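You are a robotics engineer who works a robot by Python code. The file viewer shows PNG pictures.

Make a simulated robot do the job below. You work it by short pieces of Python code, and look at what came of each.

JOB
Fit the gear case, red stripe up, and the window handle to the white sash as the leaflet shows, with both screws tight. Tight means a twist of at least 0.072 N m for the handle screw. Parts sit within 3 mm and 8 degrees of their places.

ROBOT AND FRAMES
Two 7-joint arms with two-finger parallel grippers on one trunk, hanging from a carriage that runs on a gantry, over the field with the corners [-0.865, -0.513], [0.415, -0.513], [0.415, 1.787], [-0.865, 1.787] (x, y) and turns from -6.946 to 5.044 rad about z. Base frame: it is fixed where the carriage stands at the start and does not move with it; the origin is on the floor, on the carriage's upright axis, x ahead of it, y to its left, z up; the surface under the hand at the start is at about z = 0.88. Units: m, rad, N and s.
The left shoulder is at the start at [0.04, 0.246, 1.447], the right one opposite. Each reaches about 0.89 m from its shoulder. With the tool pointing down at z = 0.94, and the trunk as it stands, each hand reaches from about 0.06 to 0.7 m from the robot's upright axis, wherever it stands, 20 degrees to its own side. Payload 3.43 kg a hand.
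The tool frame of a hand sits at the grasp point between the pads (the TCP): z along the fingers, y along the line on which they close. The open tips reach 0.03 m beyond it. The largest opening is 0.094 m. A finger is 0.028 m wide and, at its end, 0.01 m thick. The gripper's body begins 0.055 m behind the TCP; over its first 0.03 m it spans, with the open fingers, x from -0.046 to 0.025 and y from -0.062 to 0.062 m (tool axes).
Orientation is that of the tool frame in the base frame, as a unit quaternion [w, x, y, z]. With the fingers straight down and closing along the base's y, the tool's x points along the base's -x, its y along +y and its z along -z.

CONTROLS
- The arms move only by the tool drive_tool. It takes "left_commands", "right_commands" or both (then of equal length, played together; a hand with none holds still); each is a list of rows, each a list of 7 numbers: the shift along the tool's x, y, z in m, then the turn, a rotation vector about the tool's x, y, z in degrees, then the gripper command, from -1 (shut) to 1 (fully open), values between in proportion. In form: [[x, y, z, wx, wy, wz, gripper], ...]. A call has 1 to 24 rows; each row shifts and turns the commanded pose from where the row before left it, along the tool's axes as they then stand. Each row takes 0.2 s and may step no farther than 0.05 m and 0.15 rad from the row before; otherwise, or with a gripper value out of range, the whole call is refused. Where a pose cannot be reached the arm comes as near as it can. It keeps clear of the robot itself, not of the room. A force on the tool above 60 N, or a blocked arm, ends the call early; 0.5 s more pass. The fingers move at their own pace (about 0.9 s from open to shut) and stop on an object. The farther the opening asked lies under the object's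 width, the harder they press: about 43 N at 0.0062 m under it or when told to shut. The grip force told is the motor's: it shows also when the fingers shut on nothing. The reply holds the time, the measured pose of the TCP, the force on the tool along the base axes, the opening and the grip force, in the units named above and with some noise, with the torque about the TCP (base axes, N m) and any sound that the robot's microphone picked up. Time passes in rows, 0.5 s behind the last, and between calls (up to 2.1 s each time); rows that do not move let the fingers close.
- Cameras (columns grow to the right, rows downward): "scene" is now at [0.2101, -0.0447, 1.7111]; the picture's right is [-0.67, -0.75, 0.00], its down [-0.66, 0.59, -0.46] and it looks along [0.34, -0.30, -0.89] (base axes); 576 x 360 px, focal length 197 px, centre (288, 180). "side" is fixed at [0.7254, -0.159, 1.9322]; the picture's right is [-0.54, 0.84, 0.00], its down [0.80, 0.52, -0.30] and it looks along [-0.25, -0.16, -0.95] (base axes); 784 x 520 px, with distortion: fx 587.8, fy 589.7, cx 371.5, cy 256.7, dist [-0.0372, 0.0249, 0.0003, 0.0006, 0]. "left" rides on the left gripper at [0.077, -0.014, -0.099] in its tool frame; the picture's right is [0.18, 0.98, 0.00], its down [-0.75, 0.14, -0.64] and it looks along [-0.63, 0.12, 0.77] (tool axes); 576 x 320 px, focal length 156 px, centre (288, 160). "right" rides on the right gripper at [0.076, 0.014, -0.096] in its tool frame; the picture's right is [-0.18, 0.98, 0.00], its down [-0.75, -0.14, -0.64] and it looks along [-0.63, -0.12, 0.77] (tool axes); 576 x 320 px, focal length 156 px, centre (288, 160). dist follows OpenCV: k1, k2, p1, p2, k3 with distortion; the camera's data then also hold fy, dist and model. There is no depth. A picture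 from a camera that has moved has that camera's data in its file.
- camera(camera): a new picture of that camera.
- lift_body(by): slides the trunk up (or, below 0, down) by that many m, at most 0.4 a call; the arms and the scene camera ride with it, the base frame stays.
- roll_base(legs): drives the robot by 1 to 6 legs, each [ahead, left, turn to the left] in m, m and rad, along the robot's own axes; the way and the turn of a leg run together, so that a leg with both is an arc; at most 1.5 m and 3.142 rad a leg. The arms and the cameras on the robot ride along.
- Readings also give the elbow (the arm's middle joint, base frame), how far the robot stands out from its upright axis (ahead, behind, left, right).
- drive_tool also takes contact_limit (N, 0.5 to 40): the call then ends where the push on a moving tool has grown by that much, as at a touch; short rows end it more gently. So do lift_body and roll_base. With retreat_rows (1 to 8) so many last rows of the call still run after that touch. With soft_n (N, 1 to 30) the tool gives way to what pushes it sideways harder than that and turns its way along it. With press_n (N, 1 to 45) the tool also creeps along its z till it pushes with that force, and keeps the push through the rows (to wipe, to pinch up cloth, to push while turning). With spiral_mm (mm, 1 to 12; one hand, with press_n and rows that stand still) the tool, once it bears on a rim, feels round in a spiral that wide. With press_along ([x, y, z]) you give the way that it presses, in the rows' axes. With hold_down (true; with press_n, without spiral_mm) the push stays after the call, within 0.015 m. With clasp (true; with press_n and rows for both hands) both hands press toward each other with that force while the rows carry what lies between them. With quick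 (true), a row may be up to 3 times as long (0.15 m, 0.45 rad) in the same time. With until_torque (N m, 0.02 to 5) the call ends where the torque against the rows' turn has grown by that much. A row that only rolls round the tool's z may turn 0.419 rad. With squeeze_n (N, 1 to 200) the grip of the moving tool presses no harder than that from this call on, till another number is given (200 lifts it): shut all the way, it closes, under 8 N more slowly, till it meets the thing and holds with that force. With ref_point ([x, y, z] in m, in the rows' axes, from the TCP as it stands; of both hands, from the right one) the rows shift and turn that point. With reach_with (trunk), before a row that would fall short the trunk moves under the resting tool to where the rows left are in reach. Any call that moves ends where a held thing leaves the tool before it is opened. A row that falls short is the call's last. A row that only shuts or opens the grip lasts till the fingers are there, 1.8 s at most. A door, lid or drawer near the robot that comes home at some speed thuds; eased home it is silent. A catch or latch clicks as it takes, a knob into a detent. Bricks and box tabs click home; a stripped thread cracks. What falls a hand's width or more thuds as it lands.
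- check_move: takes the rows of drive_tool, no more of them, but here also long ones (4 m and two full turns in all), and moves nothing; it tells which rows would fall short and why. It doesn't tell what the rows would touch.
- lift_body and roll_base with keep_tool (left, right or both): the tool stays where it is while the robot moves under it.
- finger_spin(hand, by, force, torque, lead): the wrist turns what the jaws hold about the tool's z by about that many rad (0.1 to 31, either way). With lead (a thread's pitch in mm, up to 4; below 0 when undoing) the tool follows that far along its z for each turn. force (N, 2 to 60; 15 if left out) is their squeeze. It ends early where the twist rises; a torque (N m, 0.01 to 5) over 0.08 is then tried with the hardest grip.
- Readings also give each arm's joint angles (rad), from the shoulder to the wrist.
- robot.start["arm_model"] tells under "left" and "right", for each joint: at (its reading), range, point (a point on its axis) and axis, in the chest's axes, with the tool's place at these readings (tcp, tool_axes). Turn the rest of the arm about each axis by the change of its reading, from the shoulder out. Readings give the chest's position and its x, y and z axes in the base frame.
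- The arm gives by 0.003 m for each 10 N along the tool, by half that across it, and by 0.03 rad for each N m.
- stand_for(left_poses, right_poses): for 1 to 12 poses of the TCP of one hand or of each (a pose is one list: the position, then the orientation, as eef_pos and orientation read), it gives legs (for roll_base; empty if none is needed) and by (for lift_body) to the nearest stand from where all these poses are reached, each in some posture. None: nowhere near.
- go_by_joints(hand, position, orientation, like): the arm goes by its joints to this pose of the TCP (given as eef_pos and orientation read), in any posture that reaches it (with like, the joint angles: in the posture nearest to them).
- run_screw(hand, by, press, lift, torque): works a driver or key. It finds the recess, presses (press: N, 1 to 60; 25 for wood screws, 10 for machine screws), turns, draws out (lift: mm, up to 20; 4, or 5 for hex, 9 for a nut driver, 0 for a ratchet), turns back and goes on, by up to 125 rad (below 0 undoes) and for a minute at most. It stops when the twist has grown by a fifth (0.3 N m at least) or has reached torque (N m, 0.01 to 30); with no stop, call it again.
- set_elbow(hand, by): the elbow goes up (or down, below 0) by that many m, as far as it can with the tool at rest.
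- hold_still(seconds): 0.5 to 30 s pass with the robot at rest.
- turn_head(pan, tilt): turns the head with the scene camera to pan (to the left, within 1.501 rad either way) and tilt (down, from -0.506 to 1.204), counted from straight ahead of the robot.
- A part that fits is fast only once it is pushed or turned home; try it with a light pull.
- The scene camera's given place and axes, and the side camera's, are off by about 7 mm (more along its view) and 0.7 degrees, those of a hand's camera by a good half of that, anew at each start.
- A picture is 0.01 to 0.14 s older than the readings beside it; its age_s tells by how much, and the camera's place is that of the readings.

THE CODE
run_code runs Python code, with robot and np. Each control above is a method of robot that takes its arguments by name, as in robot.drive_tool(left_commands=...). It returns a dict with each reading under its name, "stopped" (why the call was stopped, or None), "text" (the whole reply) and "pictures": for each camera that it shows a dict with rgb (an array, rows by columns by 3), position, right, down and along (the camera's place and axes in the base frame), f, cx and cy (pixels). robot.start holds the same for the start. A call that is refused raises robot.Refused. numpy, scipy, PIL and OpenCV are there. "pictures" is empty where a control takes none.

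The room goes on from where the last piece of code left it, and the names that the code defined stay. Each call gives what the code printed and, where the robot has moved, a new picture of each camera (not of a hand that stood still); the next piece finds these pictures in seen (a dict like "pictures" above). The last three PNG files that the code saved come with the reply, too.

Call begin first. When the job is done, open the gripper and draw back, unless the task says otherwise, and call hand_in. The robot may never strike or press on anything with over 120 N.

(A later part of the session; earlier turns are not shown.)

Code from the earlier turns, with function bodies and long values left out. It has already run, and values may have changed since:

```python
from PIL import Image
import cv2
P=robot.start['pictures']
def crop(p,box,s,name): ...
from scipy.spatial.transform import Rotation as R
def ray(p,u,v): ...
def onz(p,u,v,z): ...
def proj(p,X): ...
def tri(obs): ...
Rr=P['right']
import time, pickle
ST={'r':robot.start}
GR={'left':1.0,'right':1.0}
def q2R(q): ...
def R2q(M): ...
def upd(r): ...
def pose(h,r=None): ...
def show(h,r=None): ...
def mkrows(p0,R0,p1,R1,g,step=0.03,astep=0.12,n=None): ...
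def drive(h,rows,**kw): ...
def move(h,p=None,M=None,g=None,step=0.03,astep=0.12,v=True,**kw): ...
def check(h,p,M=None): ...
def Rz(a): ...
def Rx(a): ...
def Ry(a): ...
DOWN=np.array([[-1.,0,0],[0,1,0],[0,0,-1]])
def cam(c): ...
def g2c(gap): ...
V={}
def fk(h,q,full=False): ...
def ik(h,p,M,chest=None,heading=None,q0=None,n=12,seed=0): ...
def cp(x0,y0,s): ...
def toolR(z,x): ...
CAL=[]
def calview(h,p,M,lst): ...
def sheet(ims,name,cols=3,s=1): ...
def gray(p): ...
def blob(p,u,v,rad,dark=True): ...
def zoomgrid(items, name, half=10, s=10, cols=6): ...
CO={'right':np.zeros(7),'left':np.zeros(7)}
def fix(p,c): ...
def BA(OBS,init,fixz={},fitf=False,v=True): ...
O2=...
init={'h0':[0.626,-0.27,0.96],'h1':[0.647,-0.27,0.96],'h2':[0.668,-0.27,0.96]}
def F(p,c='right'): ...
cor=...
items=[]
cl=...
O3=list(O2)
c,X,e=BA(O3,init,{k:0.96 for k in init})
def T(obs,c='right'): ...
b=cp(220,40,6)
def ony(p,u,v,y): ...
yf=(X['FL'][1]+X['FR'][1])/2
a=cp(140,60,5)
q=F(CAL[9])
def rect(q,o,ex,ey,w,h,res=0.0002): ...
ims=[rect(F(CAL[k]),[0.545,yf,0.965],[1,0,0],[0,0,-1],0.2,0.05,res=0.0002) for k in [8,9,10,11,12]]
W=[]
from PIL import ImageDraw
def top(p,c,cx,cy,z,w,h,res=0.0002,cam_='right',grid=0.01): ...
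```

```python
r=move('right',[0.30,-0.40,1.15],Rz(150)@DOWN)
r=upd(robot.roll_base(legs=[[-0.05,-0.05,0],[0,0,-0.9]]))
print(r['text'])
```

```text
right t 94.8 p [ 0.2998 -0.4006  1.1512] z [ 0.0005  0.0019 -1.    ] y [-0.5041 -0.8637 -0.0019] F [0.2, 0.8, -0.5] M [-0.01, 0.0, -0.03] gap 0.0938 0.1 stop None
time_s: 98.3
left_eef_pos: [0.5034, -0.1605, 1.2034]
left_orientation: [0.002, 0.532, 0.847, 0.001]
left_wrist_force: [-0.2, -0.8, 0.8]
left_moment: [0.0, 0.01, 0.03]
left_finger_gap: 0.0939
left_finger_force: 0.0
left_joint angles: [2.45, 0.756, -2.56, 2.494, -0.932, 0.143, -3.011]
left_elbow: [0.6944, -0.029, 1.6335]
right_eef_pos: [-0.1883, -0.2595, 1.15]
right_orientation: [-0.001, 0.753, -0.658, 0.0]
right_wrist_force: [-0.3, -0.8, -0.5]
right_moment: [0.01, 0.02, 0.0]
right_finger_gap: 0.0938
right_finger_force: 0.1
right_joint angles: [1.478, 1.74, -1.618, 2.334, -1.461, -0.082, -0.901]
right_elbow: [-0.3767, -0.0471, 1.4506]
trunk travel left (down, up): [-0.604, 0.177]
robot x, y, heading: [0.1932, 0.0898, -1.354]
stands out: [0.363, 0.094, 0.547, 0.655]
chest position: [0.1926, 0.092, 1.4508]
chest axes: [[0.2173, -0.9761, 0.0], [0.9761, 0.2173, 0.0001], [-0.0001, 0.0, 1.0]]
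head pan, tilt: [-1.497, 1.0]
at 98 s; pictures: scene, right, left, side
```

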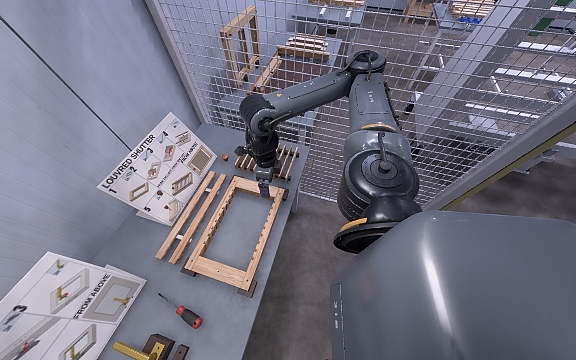

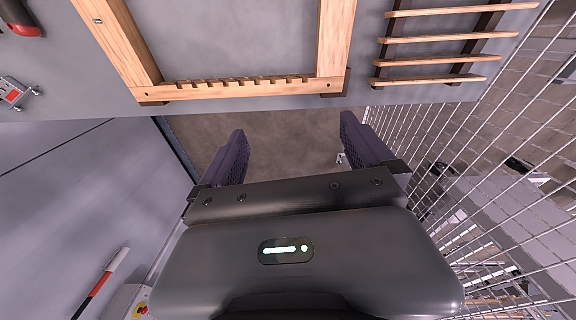

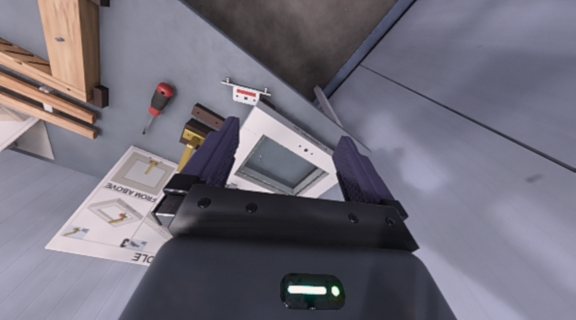

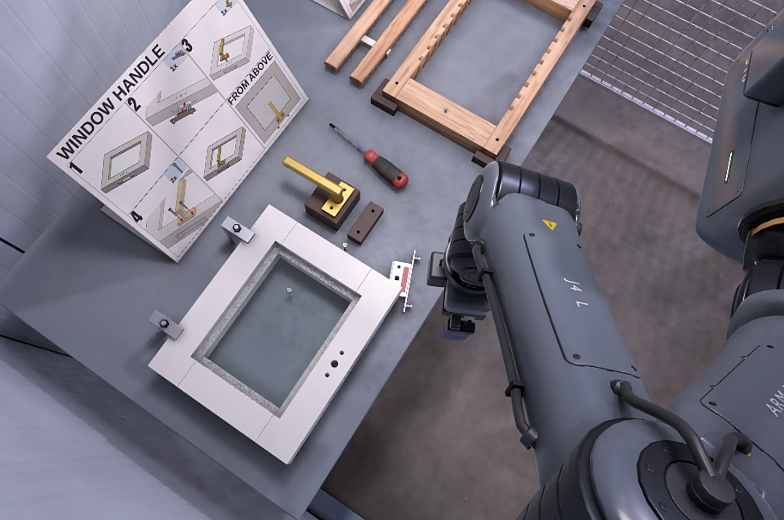

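```python
r=upd(robot.turn_head(pan=0.0,tilt=1.15))
B=[]
r=move('right',[-0.05,-0.45,1.12],Rz(90)@DOWN);print(r['right_joint angles'])
calview('right',[0.03,-0.54,1.04],Rz(0)@DOWN,B)
calview('right',[0.14,-0.56,1.02],Rz(0)@DOWN,B)
calview('right',[0.06,-0.56,1.02],Rz(-90)@DOWN,B)
sheet(B,'a.png',cols=2,s=1.5)
```

```text
right t 102.3 p [-0.0489 -0.4477  1.12  ] z [ 0.0042  0.0043 -1.    ] y [-1.     -0.0056 -0.0043] F [-0.3, -0.3, -0.2] M [-0.02, -0.01, 0.0] gap 0.0938 0.0 stop None
[1.696, 0.981, -1.951, 1.738, -1.286, 0.028, -0.609]
[ 0.0292 -0.5429  1.0401] [ 1.42  0.58 -1.79  1.11 -1.25  0.01  0.77] []
[ 0.1393 -0.5582  1.021 ] [ 1.37  0.22 -1.81  0.71 -1.24  0.08  0.75] []
[ 0.0622 -0.5608  1.0182] [ 1.25  0.42 -1.45  0.8  -1.35 -0.21  2.13] []
at 112 s; pictures: scene, right, side, a.png
```

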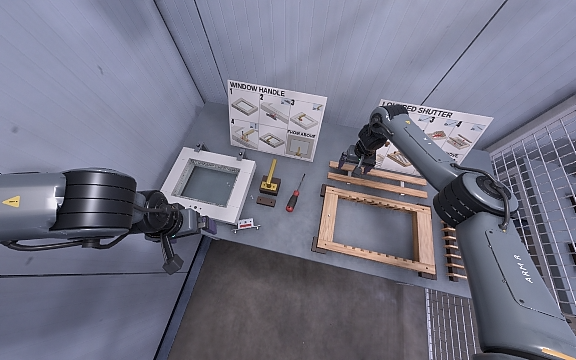

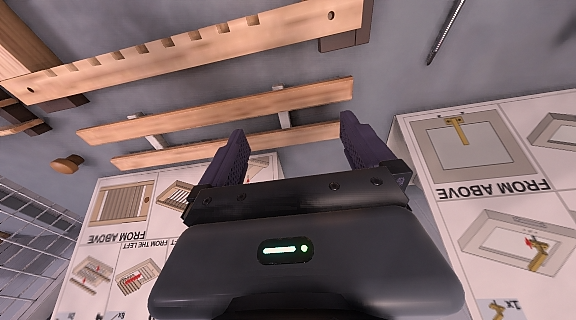

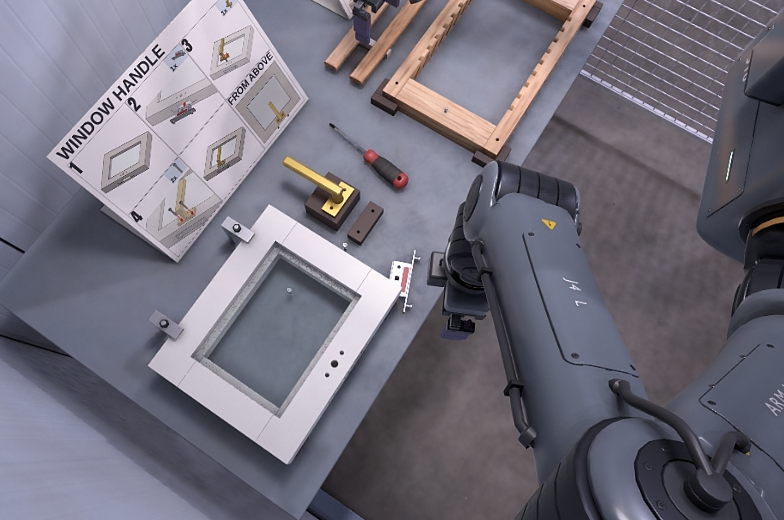

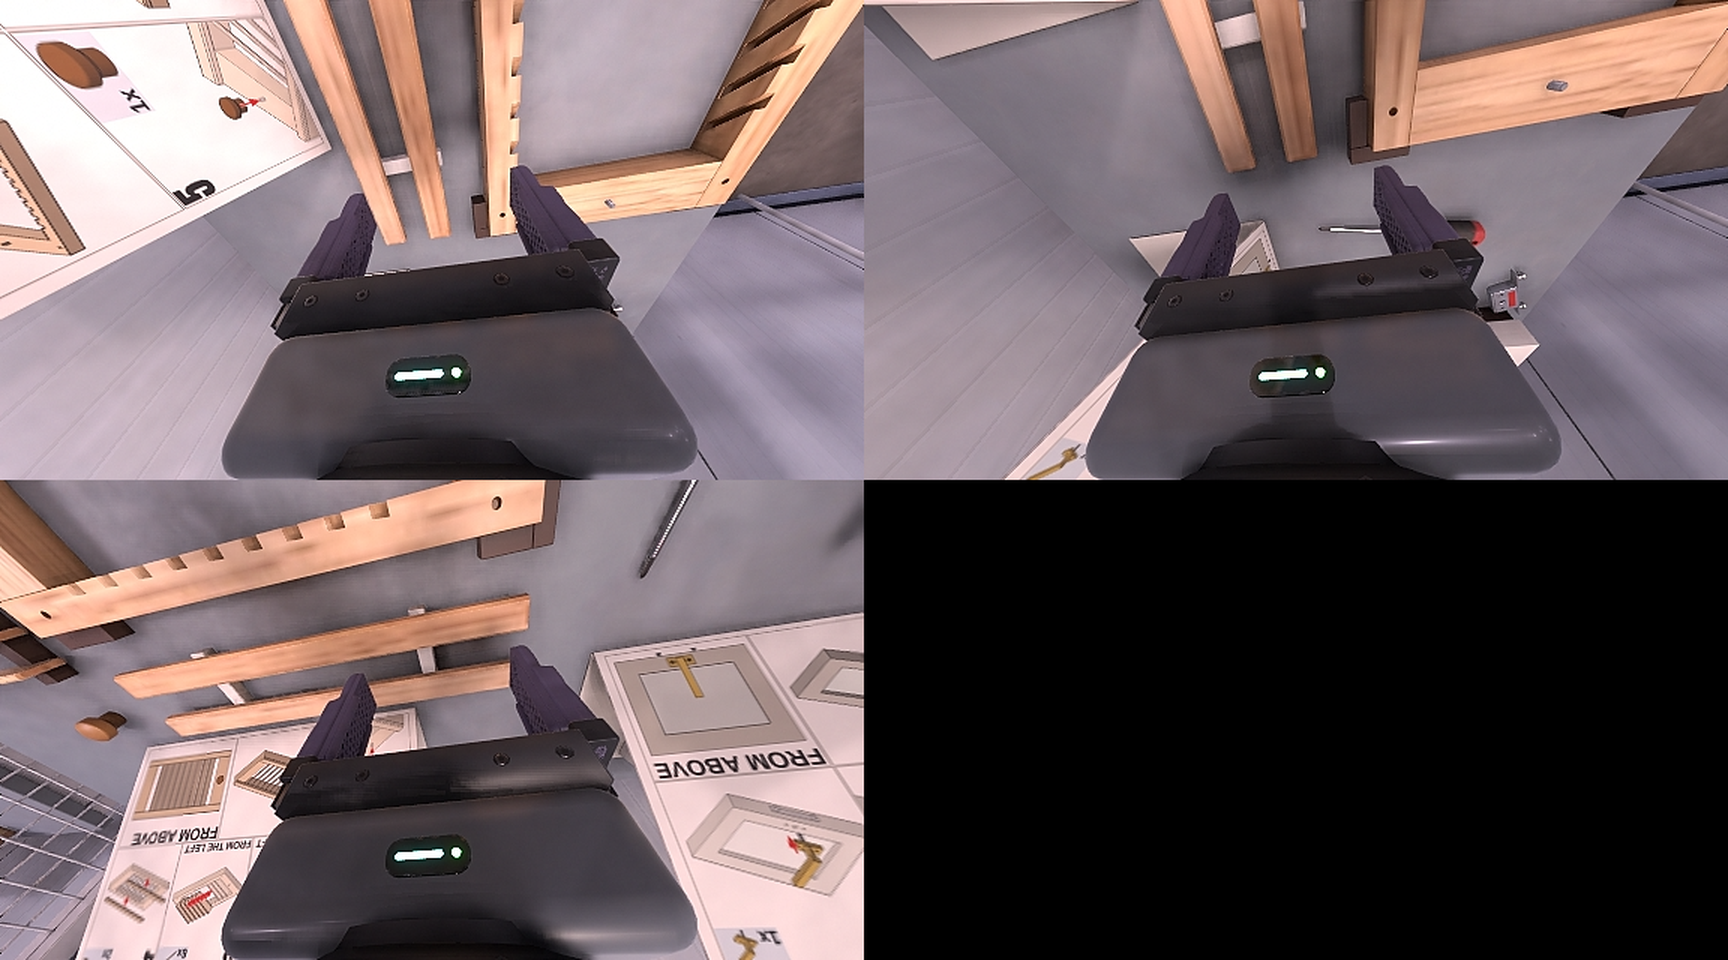

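```python
a=cp(0,0,1.5)
print('front strip end corners',T([(B[0],*a(428,238)),(B[1],*a(1288-864,160)),(B[2],*a(529,627-480))]),T([(B[0],*a(450,236)),(B[1],*a(1316-864,157)),(B[2],*a(529,598-480))]))
print('far end',onz(F(B[2]),*a(115,676-480),0.905),onz(F(B[2]),*a(133,699-480),0.905))
r=move('right',[0.10,-0.50,1.06],Rz(0)@DOWN)
print([ (o[0],o[1]) for o in ik('right',[0.15,-0.57,0.96],Ry(30)@Rz(180)@DOWN)])
print([ (o[0],o[1]) for o in ik('right',[0.15,-0.57,0.96],Ry(30)@Rz(180)@DOWN,chest=[0.25,-0.05,1.40])])
crop(CAL[9],(0,130,200,220),8,'a.png')
crop(B[2],(250,50,400,170),8,'b.png')
```

```text
front strip end corners (array([ 0.1464, -0.5721,  0.9044]), [0.0026, 0.0023, 0.0017]) (array([ 0.1436, -0.5435,  0.9116]), [0.0005, 0.0001, 0.0004])
far end [-0.2935 -0.5415  0.905 ] [-0.305  -0.5707  0.905 ]
right t 114.8 p [ 0.0996 -0.5012  1.0616] z [ 0.  0. -1.] y [0.002 1.    0.   ] F [0.3, -0.6, -0.3] M [-0.01, 0.01, 0.0] gap 0.0938 0.1 stop None
[]
[(np.float64(0.16517340824501425), array([ 1.5849,  0.0643, -2.396 ,  1.2886, -1.3009,  0.1696, -1.7167]))]
at 115 s; pictures: scene, right, side, a.png, b.png
```

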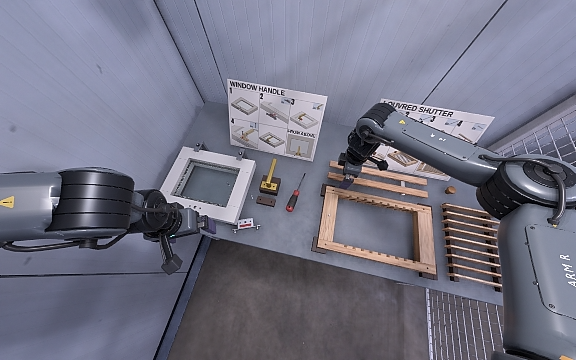

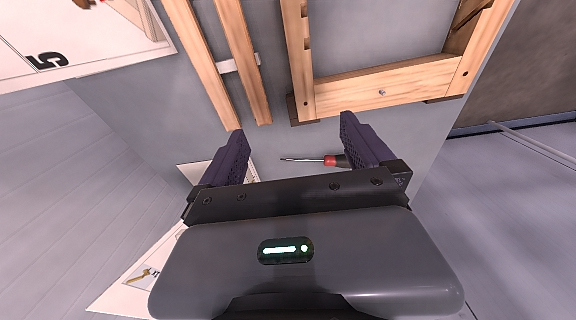

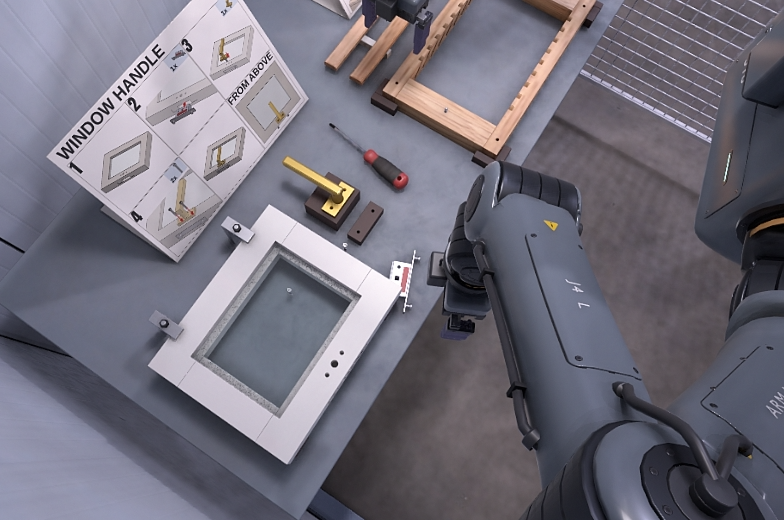

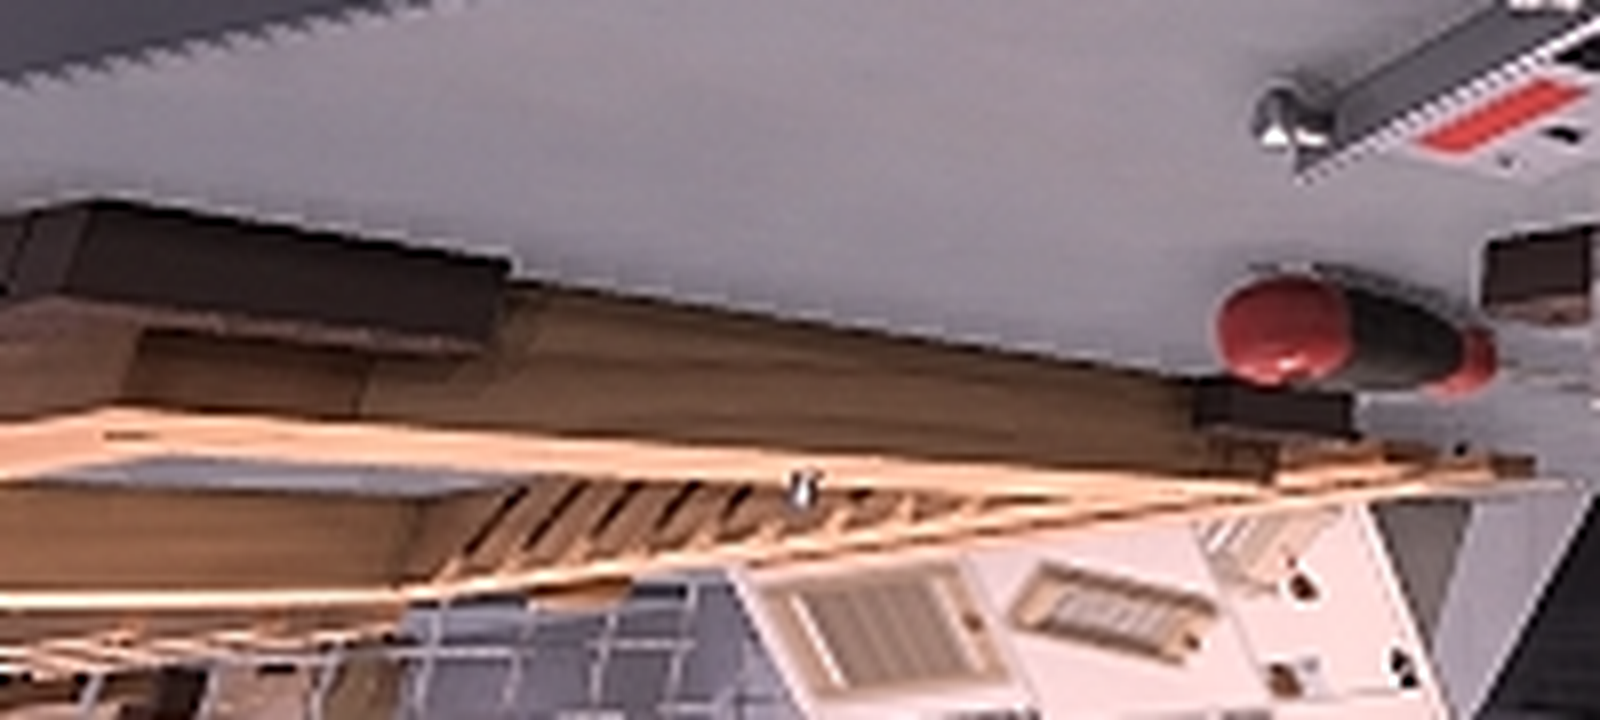

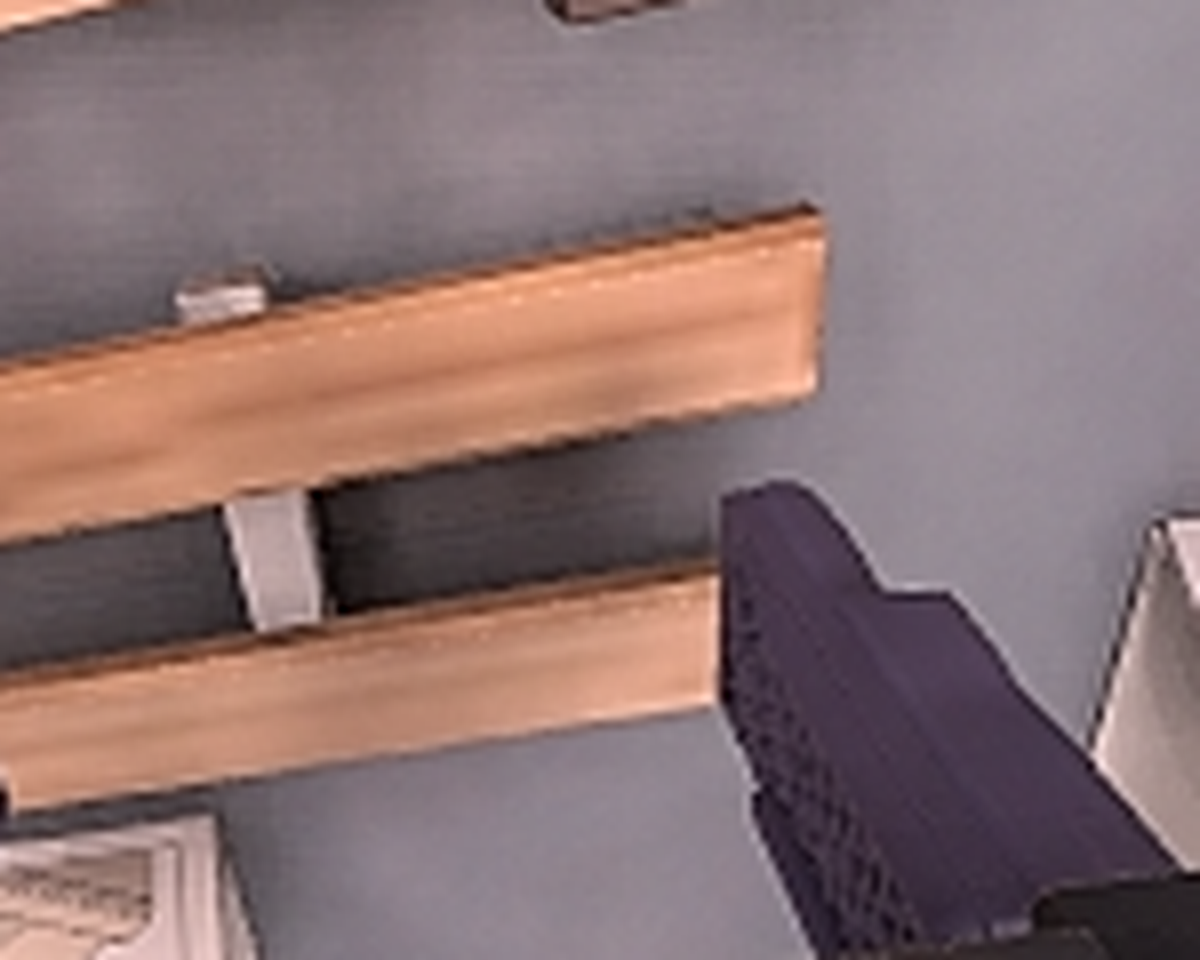

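```python
B.append(seen['right'])
sheet([top(p,'right',0.08,-0.575,0.910,0.18,0.14,res=0.00025) for p in B],'a.png',cols=2)
sheet([top(B[2],'right',-0.06,-0.575,0.910,0.5,0.14,res=0.0004),top(B[0],'right',-0.06,-0.575,0.910,0.5,0.14,res=0.0004)],'b.png',cols=1)
pickle.dump({'P':P,'CO':CO},open('calib.pkl','wb'))
```

```text
at 115 s; pictures: a.png, b.png
```

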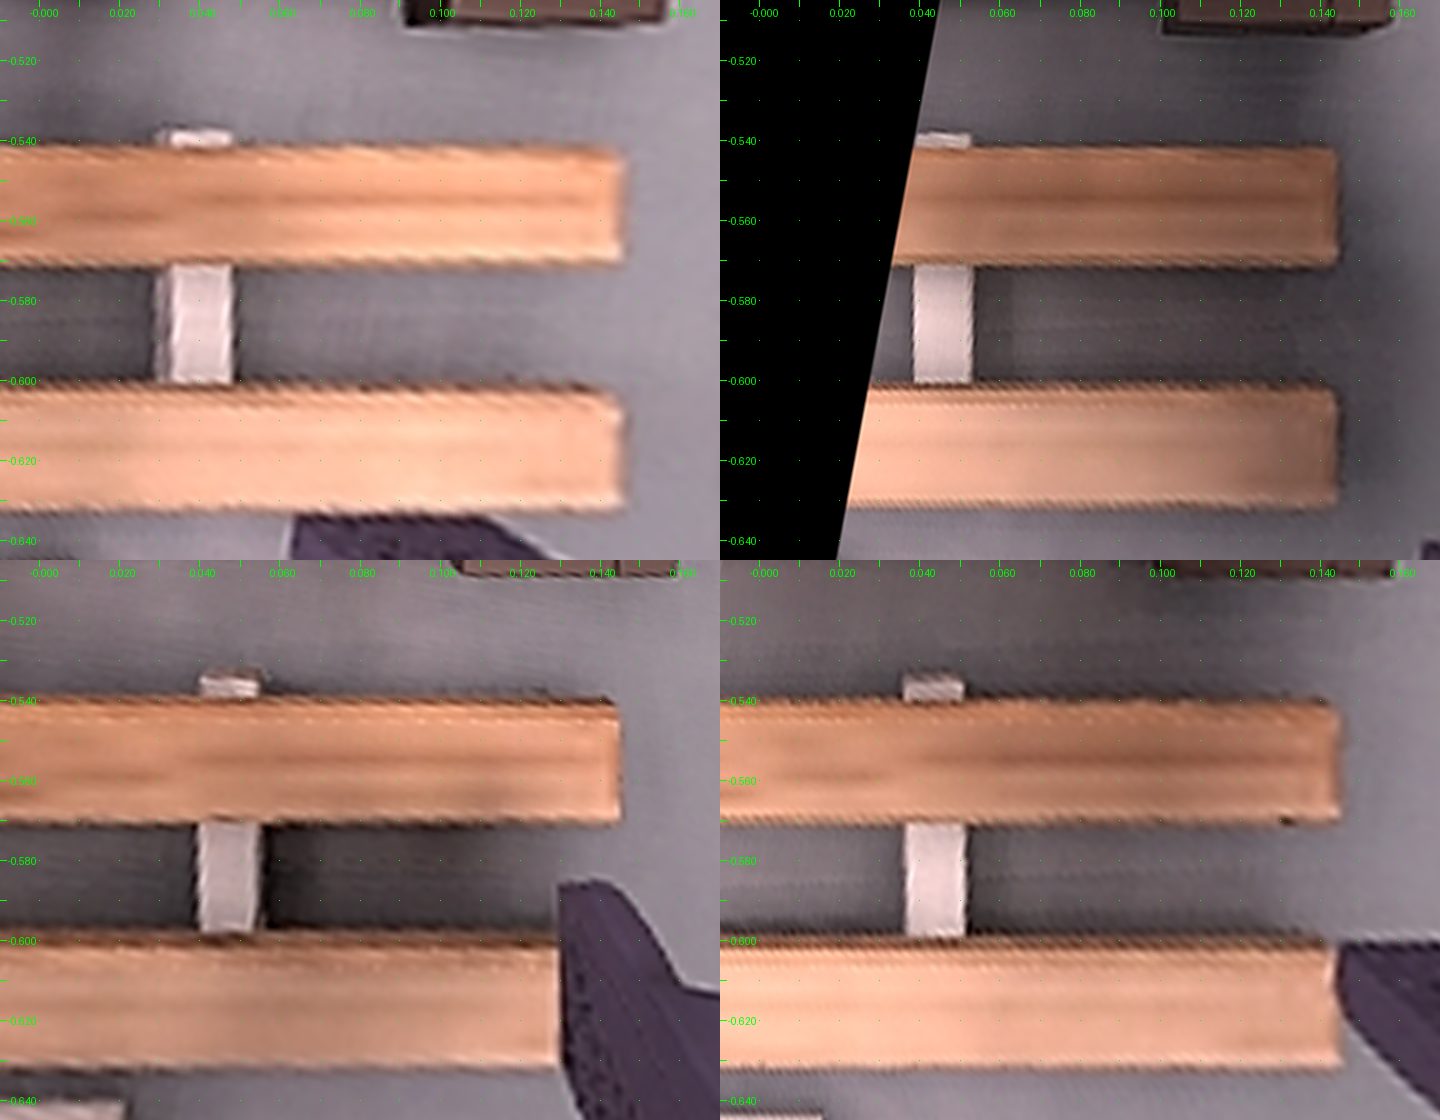

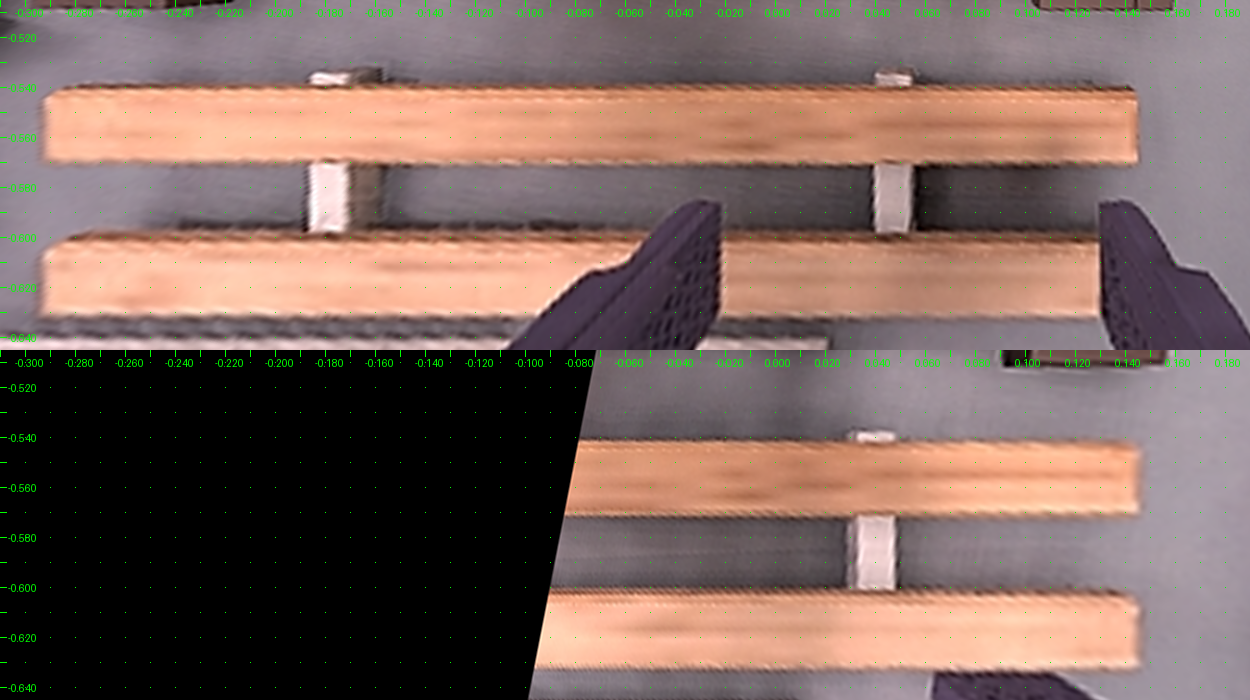

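```python
def stand(x,y,hd,order='tm'):
    x0,y0,h0=ST['r']['robot x, y, heading']
    if order=='tm':
        legs=[[0,0,float(hd-h0)]]; d=Rz(np.degrees(hd)).T@np.array([x-x0,y-y0,0]); legs.append([float(d[0]),float(d[1]),0])
    else:
        d=Rz(np.degrees(h0)).T@np.array([x-x0,y-y0,0]); legs=[[float(d[0]),float(d[1]),0],[0,0,float(hd-h0)]]
    legs=[l for l in legs if np.abs(l).max()>0.003]
    r=upd(robot.roll_base(legs=legs));print('stand',r['robot x, y, heading'],r['stopped'],r['chest position']);return r
def J(h): print(h,np.round(ST['r'][h+'_joint angles'],2),'elbow',ST['r'][h+'_elbow'],[l for l in ST['r']['text'].split('\n') if 'reach' in l])
r=move('right',[0.0,-0.35,1.15],Rz(90)@DOWN);J('right')
stand(0.25,0.10,-0.55)
show('right');show('left')
r=upd(robot.turn_head(pan=-0.4,tilt=1.2))
G=[]
calview('right',[0.40,-0.26,1.03],Rz(200)@DOWN,G)
calview('right',[0.39,-0.26,0.99],Rz(200)@DOWN,G)
sheet([top(p,'right',0.445,-0.25,0.894,0.15,0.1) for p in G],'a.png',cols=2)
```

```text
right t 118.1 p [-0.0023 -0.3472  1.1479] z [ 0.0014 -0.0014 -1.    ] y [-1.     -0.0028 -0.0014] F [0.1, -0.2, -0.5] M [0.02, 0.0, 0.01] gap 0.0938 0.1 stop None
right [ 1.81  1.01 -2.    2.16 -1.32 -0.01 -0.24] elbow [-0.2615, -0.2551, 1.4899] []
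stand [0.2484, 0.1027, -0.532] None [0.2502, 0.1021, 1.4508]
right t 121.4 p [ 0.439  -0.3387  1.1483] z [ 0.0007  0.0019 -1.    ] y [-0.6829 -0.7305 -0.0019] F [0.1, -0.4, 0.7] M [-0.01, 0.01, 0.04] gap 0.0938 0.0 stop None
left t 121.4 p [0.6464 0.1584 1.2033] z [ 0.0065  0.003  -1.    ] y [0.2987 0.9543 0.0049] F [-0.1, -0.6, -0.7] M [0.0, -0.01, -0.01] gap 0.0939 0.0 stop None
[ 0.4004 -0.2591  1.03  ] [ 1.56  0.86 -2.15  2.22 -1.08 -0.35 -1.18] []
[ 0.39   -0.2598  0.9891] [ 1.44  0.86 -2.18  2.13 -0.99 -0.43 -1.28] []
at 127 s; pictures: scene, right, left, side, a.png
```

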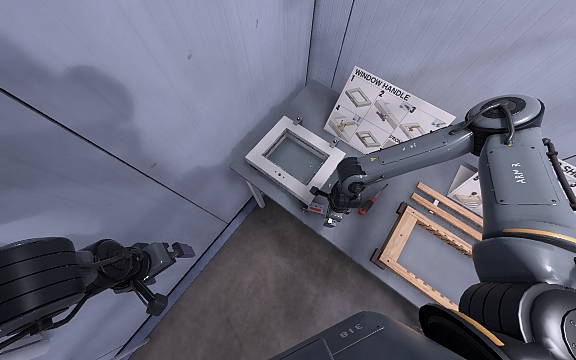

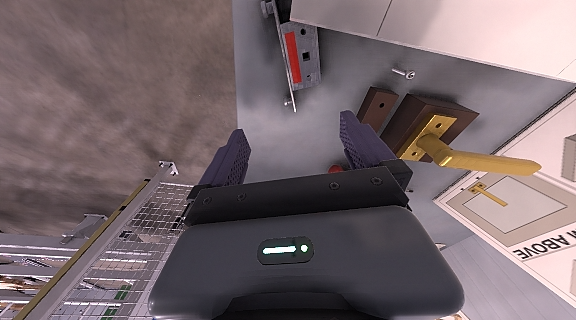

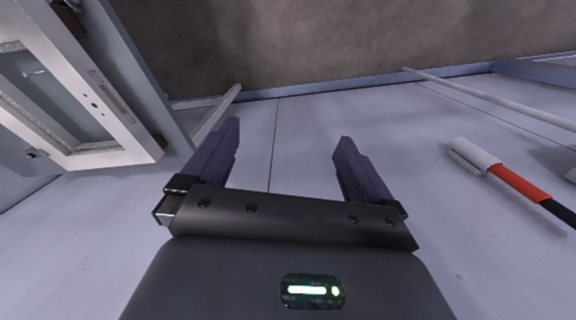

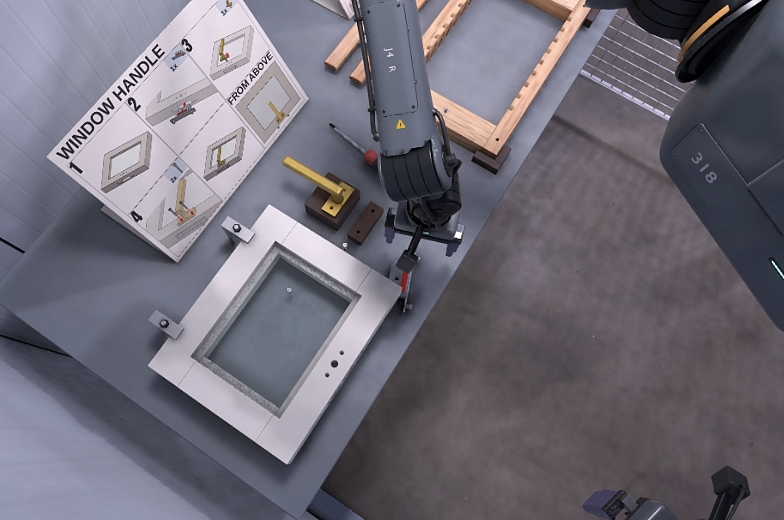

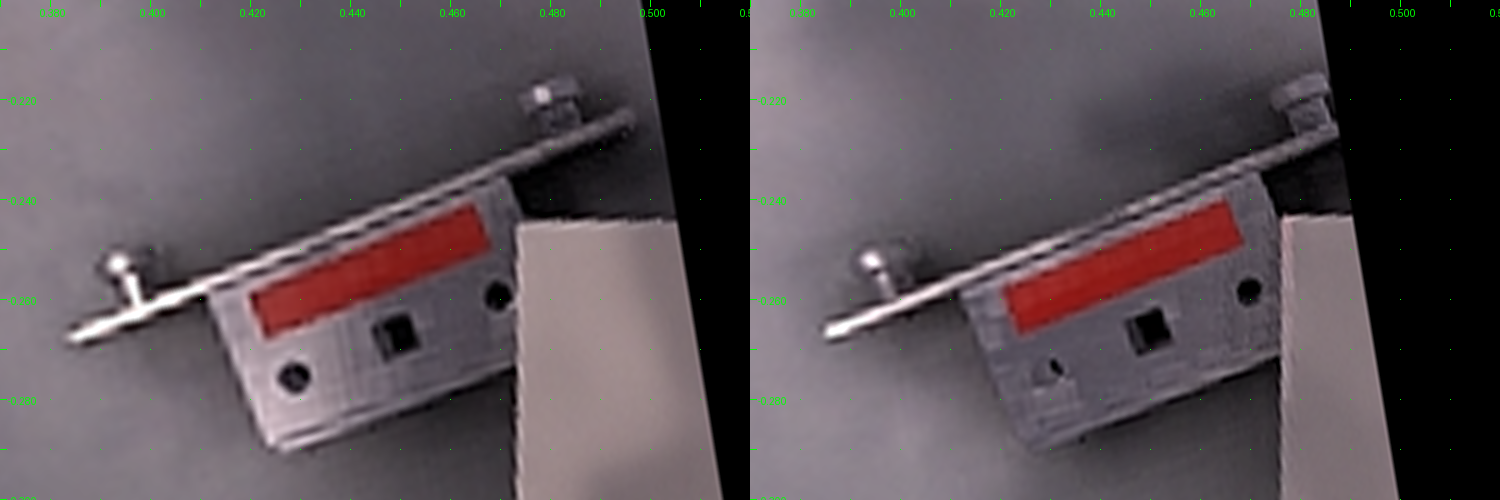

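```python
def goto(h,p,M=None,g=None,tol=0.0005,it=3,**kw):
    M=pose(h)[1] if M is None else M
    r=move(h,p,M,g,v=False,**kw)
    for k in range(it):
        p0,R0=pose(h)
        if r['stopped'] or (np.linalg.norm(p0-np.array(p))<tol and np.linalg.norm(R.from_matrix(R0.T@M).as_rotvec())<0.005): break
        r=move(h,p,M,g,v=False)
    show(h);return r
def grip(h,g,**kw):
    r=drive(h,[[0,0,0,0,0,0,float(g)]],**kw);show(h);return r
Mg=Rz(201.5)@DOWN
pg=np.array([0.3932,-0.2585,0.9117])
goto('right',pg+[0,0,0.03],Mg,g=g2c(0.03))
G.append(cam('right'));crop(G[-1],(220,20,380,170),6,'a.png')
goto('right',pg+[0,0,0.008],Mg,step=0.01)
G.append(cam('right'));crop(G[-1],(220,20,380,170),6,'b.png')
```

```text
right t 129.9 p [ 0.3926 -0.2559  0.9414] z [-0.0012 -0.0043 -1.    ] y [ 0.3675 -0.93    0.0036] F [0.3, -0.1, -0.1] M [-0.04, 0.02, 0.01] gap 0.0299 0.0 stop None
right t 132.7 p [ 0.3943 -0.2586  0.9192] z [-0.0023  0.0016 -1.    ] y [ 0.3712 -0.9286 -0.0023] F [0.6, -0.4, 0.6] M [0.01, 0.03, 0.0] gap 0.0299 0.0 stop None
at 133 s; pictures: scene, right, side, a.png, b.png
```

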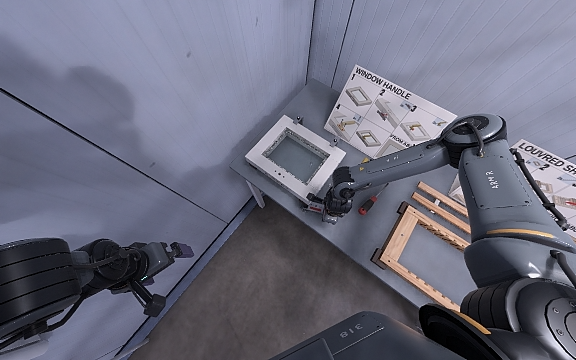

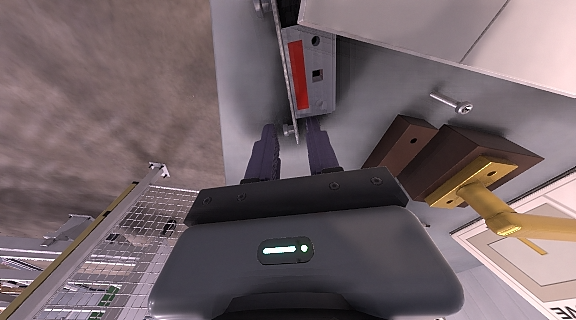

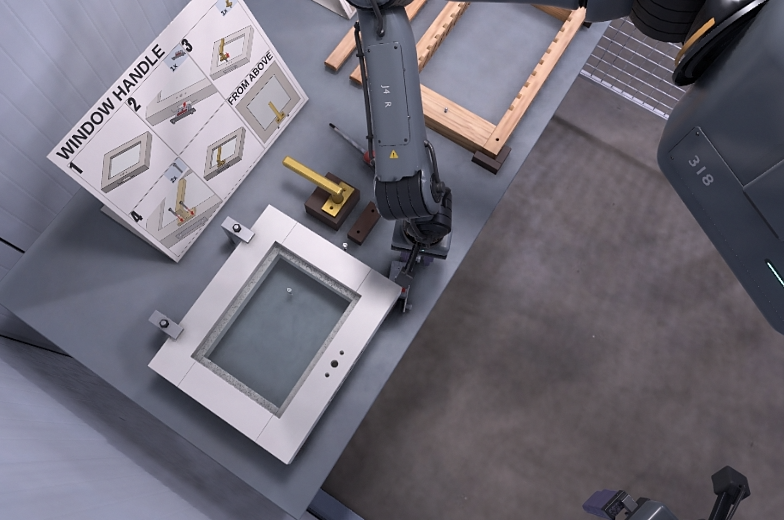

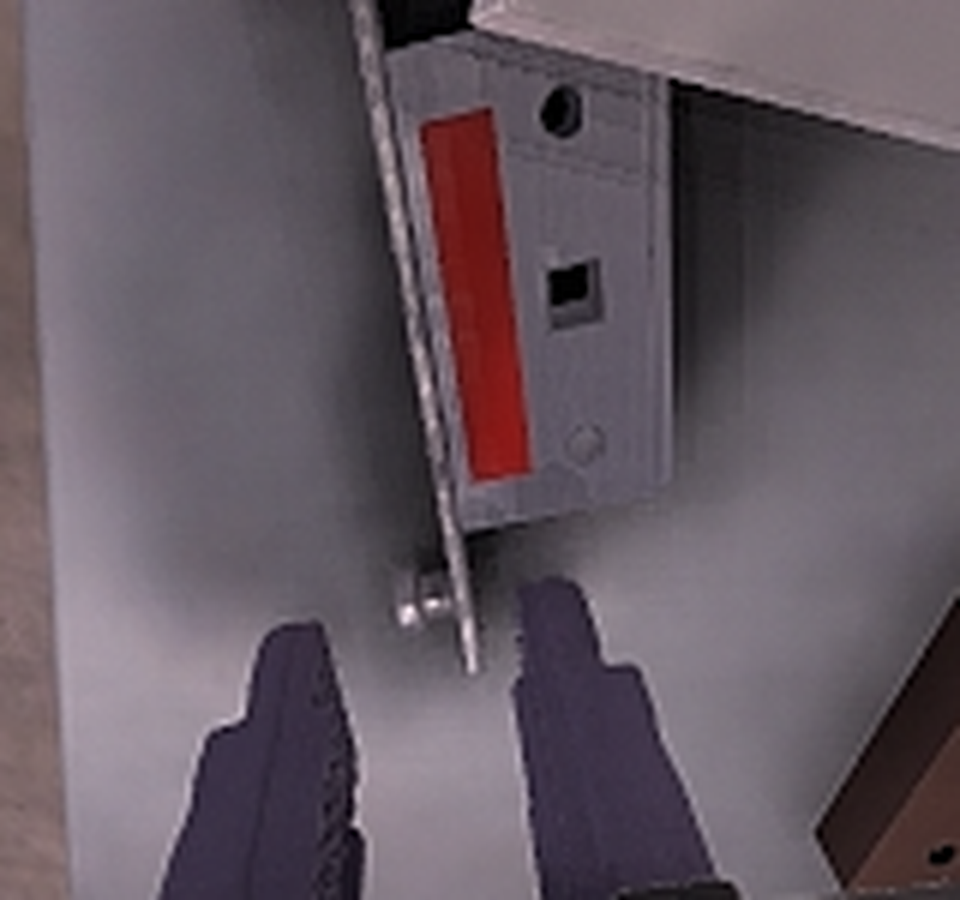

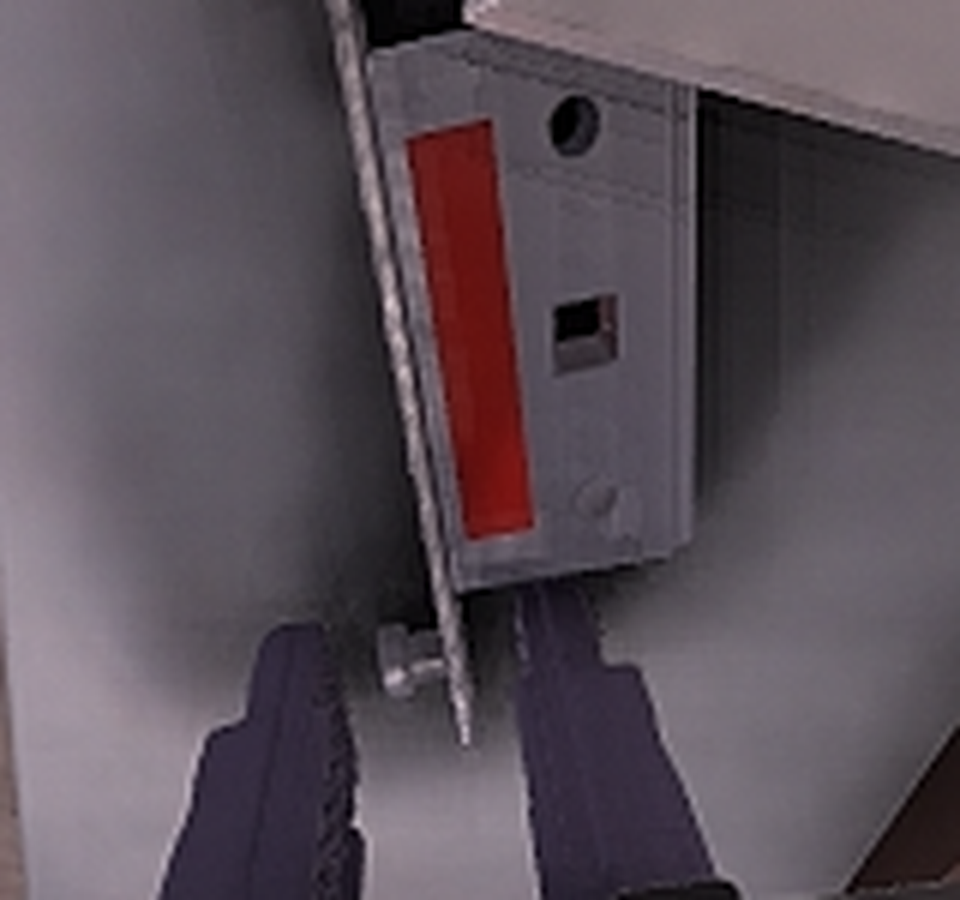

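```python
def pp(h): 
    r=ST['r'];p,M=pose(h);print(r['time_s'],p,M[:,2],np.round(r[h+'_joint angles'],3),r['chest position'])
pp('right')
upd(robot.hold_still(seconds=1.0));pp('right')
g=GR['right']
drive('right',[[0,0,0,0,0,0,g]]);pp('right')
drive('right',[[0,0,0,0,0,0,g]]*3);pp('right')
drive('right',[[0,0,-0.002,0,0,0,g]]);pp('right')
upd(robot.hold_still(seconds=1.0));pp('right')
drive('right',[[-0.001,0,0,0,0,0,g]]+[[0,0,0,0,0,0,g]]*2);pp('right')
drive('right',[[0,0.001,0,0,0,0,g]]+[[0,0,0,0,0,0,g]]*2);pp('right')
drive('right',[[0,-0.001,0,0,0,0,g]]+[[0,0,0,0,0,0,g]]*2);pp('right')
drive('right',[[0,0,0.002,0,0,0,g]]+[[0,0,0,0,0,0,g]]*2);pp('right')
```

```text
132.7 [ 0.3943 -0.2586  0.9192] [-0.0023  0.0016 -1.    ] [ 1.264  0.805 -2.143  1.955 -0.876 -0.471 -1.443] [0.2488, 0.1033, 1.4471]
133.7 [ 0.3942 -0.2587  0.9192] [-0.0023  0.0016 -1.    ] [ 1.264  0.805 -2.143  1.955 -0.876 -0.471 -1.443] [0.2488, 0.1034, 1.4471]
134.0 [ 0.3942 -0.2587  0.9192] [-0.0023  0.0016 -1.    ] [ 1.264  0.805 -2.143  1.955 -0.876 -0.471 -1.443] [0.2488, 0.1034, 1.4471]
134.7 [ 0.3942 -0.2586  0.9192] [-0.0023  0.0016 -1.    ] [ 1.264  0.805 -2.143  1.955 -0.876 -0.471 -1.443] [0.2488, 0.1034, 1.4471]
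135.2 [ 0.3923 -0.2587  0.9219] [-0.0023  0.0016 -1.    ] [ 1.267  0.806 -2.142  1.96  -0.881 -0.471 -1.44 ] [0.2488, 0.1033, 1.4471]
136.2 [ 0.3924 -0.2588  0.9218] [-0.0023  0.0016 -1.    ] [ 1.267  0.806 -2.142  1.96  -0.881 -0.471 -1.44 ] [0.2488, 0.1034, 1.4471]
136.9 [ 0.3917 -0.2589  0.9209] [-0.0023  0.0016 -1.    ] [ 1.267  0.81  -2.143  1.96  -0.88  -0.471 -1.443] [0.2488, 0.1034, 1.4471]
137.6 [ 0.3935 -0.2616  0.9219] [-0.0023  0.0016 -1.    ] [ 1.269  0.812 -2.142  1.962 -0.883 -0.468 -1.443] [0.2488, 0.1034, 1.4471]
138.3 [ 0.3927 -0.2588  0.9209] [-0.0023  0.0016 -1.    ] [ 1.265  0.81  -2.143  1.962 -0.881 -0.471 -1.442] [0.2488, 0.1034, 1.4471]
139.0 [ 0.3921 -0.258   0.9195] [-0.0023  0.0016 -1.    ] [ 1.262  0.808 -2.143  1.957 -0.878 -0.471 -1.445] [0.2488, 0.1034, 1.4471]
at 139 s; pictures: scene, side
```

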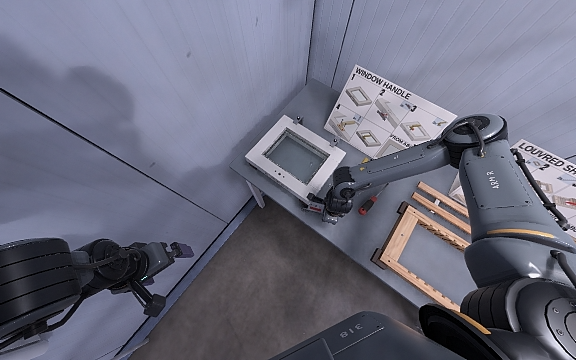

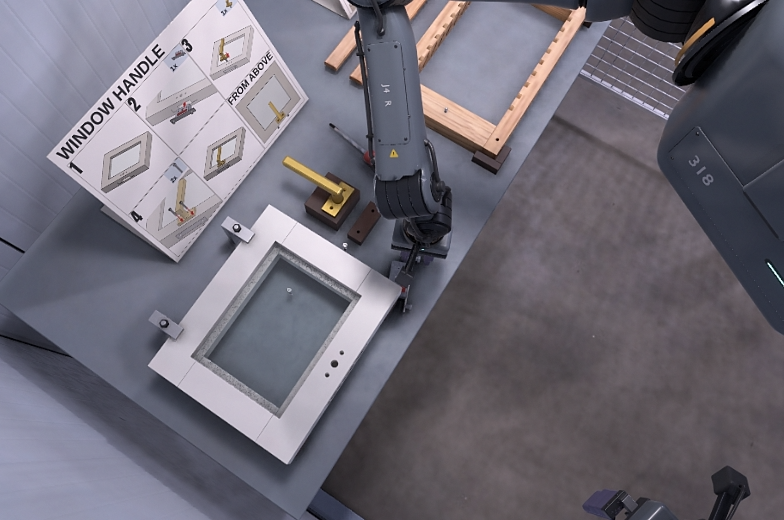

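```python
drive('right',[[0,0,-0.015,0,0,0,g]]);pp('right')
for k in range(6):
    drive('right',[[0,0,0.0001*(-1)**k,0,0,0,g]]);pp('right')
print()
for k in range(8):
    drive('right',[[0,0,0.0006*(-1)**k,0,0,0,g]]);pp('right')
print()
for k in range(6):
    drive('right',[[0,0,0.002*(-1)**k,0,0,0,g]],contact_limit=10);pp('right')
```

```text
139.7 [ 0.3912 -0.2596  0.9351] [ 0.0004 -0.002  -1.    ] [ 1.292  0.829 -2.135  2.005 -0.913 -0.48  -1.419] [0.2488, 0.1035, 1.4471]
140.1 [ 0.3919 -0.2607  0.934 ] [ 0.0004 -0.002  -1.    ] [ 1.29   0.827 -2.135  2.002 -0.911 -0.478 -1.421] [0.2488, 0.1034, 1.4471]
140.4 [ 0.3919 -0.2607  0.934 ] [ 0.0004 -0.002  -1.    ] [ 1.288  0.827 -2.135  2.002 -0.911 -0.478 -1.421] [0.2488, 0.1034, 1.4471]
140.7 [ 0.3919 -0.2608  0.934 ] [ 0.0004 -0.002  -1.    ] [ 1.29   0.827 -2.135  2.002 -0.911 -0.478 -1.421] [0.2488, 0.1034, 1.4471]
141.0 [ 0.3919 -0.2608  0.934 ] [ 0.0004 -0.002  -1.    ] [ 1.29   0.827 -2.135  2.002 -0.911 -0.478 -1.421] [0.2488, 0.1034, 1.4471]
141.3 [ 0.3919 -0.2608  0.934 ] [ 0.0004 -0.002  -1.    ] [ 1.29   0.827 -2.135  2.002 -0.911 -0.478 -1.421] [0.2488, 0.1034, 1.4471]
142.0 [ 0.3911 -0.2595  0.935 ] [ 0.0004 -0.002  -1.    ] [ 1.29   0.827 -2.133  2.004 -0.915 -0.48  -1.415] [0.2488, 0.1033, 1.4471]

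142.5 [ 0.3918 -0.2591  0.9342] [ 0.0004 -0.002  -1.    ] [ 1.286  0.826 -2.133  2.    -0.911 -0.48  -1.419] [0.2488, 0.1034, 1.4471]
142.8 [ 0.3918 -0.2591  0.9341] [ 0.0004 -0.002  -1.    ] [ 1.286  0.826 -2.135  2.    -0.911 -0.48  -1.419] [0.2488, 0.1034, 1.4471]
143.1 [ 0.3918 -0.259   0.9342] [ 0.0004 -0.002  -1.    ] [ 1.286  0.826 -2.133  2.    -0.911 -0.48  -1.419] [0.2488, 0.1034, 1.4471]
143.6 [ 0.3919 -0.2605  0.9343] [ 0.0004 -0.002  -1.    ] [ 1.29   0.827 -2.133  2.002 -0.915 -0.48  -1.417] [0.2488, 0.1033, 1.4471]
143.9 [ 0.3919 -0.2605  0.9343] [ 0.0004 -0.002  -1.    ] [ 1.29   0.827 -2.133  2.002 -0.915 -0.48  -1.417] [0.2488, 0.1034, 1.4471]
144.2 [ 0.3918 -0.2605  0.9343] [ 0.0004 -0.002  -1.    ] [ 1.29   0.827 -2.133  2.002 -0.915 -0.48  -1.417] [0.2488, 0.1034, 1.4471]
144.5 [ 0.3918 -0.2605  0.9343] [ 0.0004 -0.002  -1.    ] [ 1.29   0.827 -2.133  2.002 -0.915 -0.48  -1.417] [0.2488, 0.1034, 1.4471]
144.8 [ 0.3918 -0.2605  0.9343] [ 0.0004 -0.002  -1.    ] [ 1.288  0.827 -2.133  2.002 -0.915 -0.48  -1.417] [0.2488, 0.1034, 1.4471]

145.4 [ 0.3923 -0.2589  0.9329] [ 0.0004 -0.002  -1.    ] [ 1.285  0.826 -2.133  1.997 -0.909 -0.48  -1.422] [0.2488, 0.1034, 1.4471]
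145.9 [ 0.3912 -0.2593  0.9344] [ 0.0008 -0.0039 -1.    ] [ 1.288  0.827 -2.133  2.004 -0.913 -0.48  -1.417] [0.2488, 0.1033, 1.4471]
146.5 [ 0.3925 -0.2588  0.9338] [ 0.0004 -0.002  -1.    ] [ 1.283  0.822 -2.133  1.995 -0.911 -0.48  -1.419] [0.2489, 0.1035, 1.4471]
147.0 [ 0.393  -0.2581  0.9347] [ 0.0004 -0.002  -1.    ] [ 1.288  0.824 -2.131  2.002 -0.915 -0.48  -1.415] [0.2488, 0.1033, 1.4471]
147.6 [ 0.3931 -0.2593  0.9326] [ 0.0004 -0.002  -1.    ] [ 1.283  0.822 -2.131  1.995 -0.911 -0.48  -1.421] [0.2488, 0.1034, 1.4471]
148.2 [ 0.3933 -0.2597  0.9339] [ 0.0004 -0.002  -1.    ] [ 1.286  0.827 -2.131  2.002 -0.913 -0.48  -1.419] [0.2488, 0.1033, 1.4471]
at 148 s; pictures: scene, right, side
```

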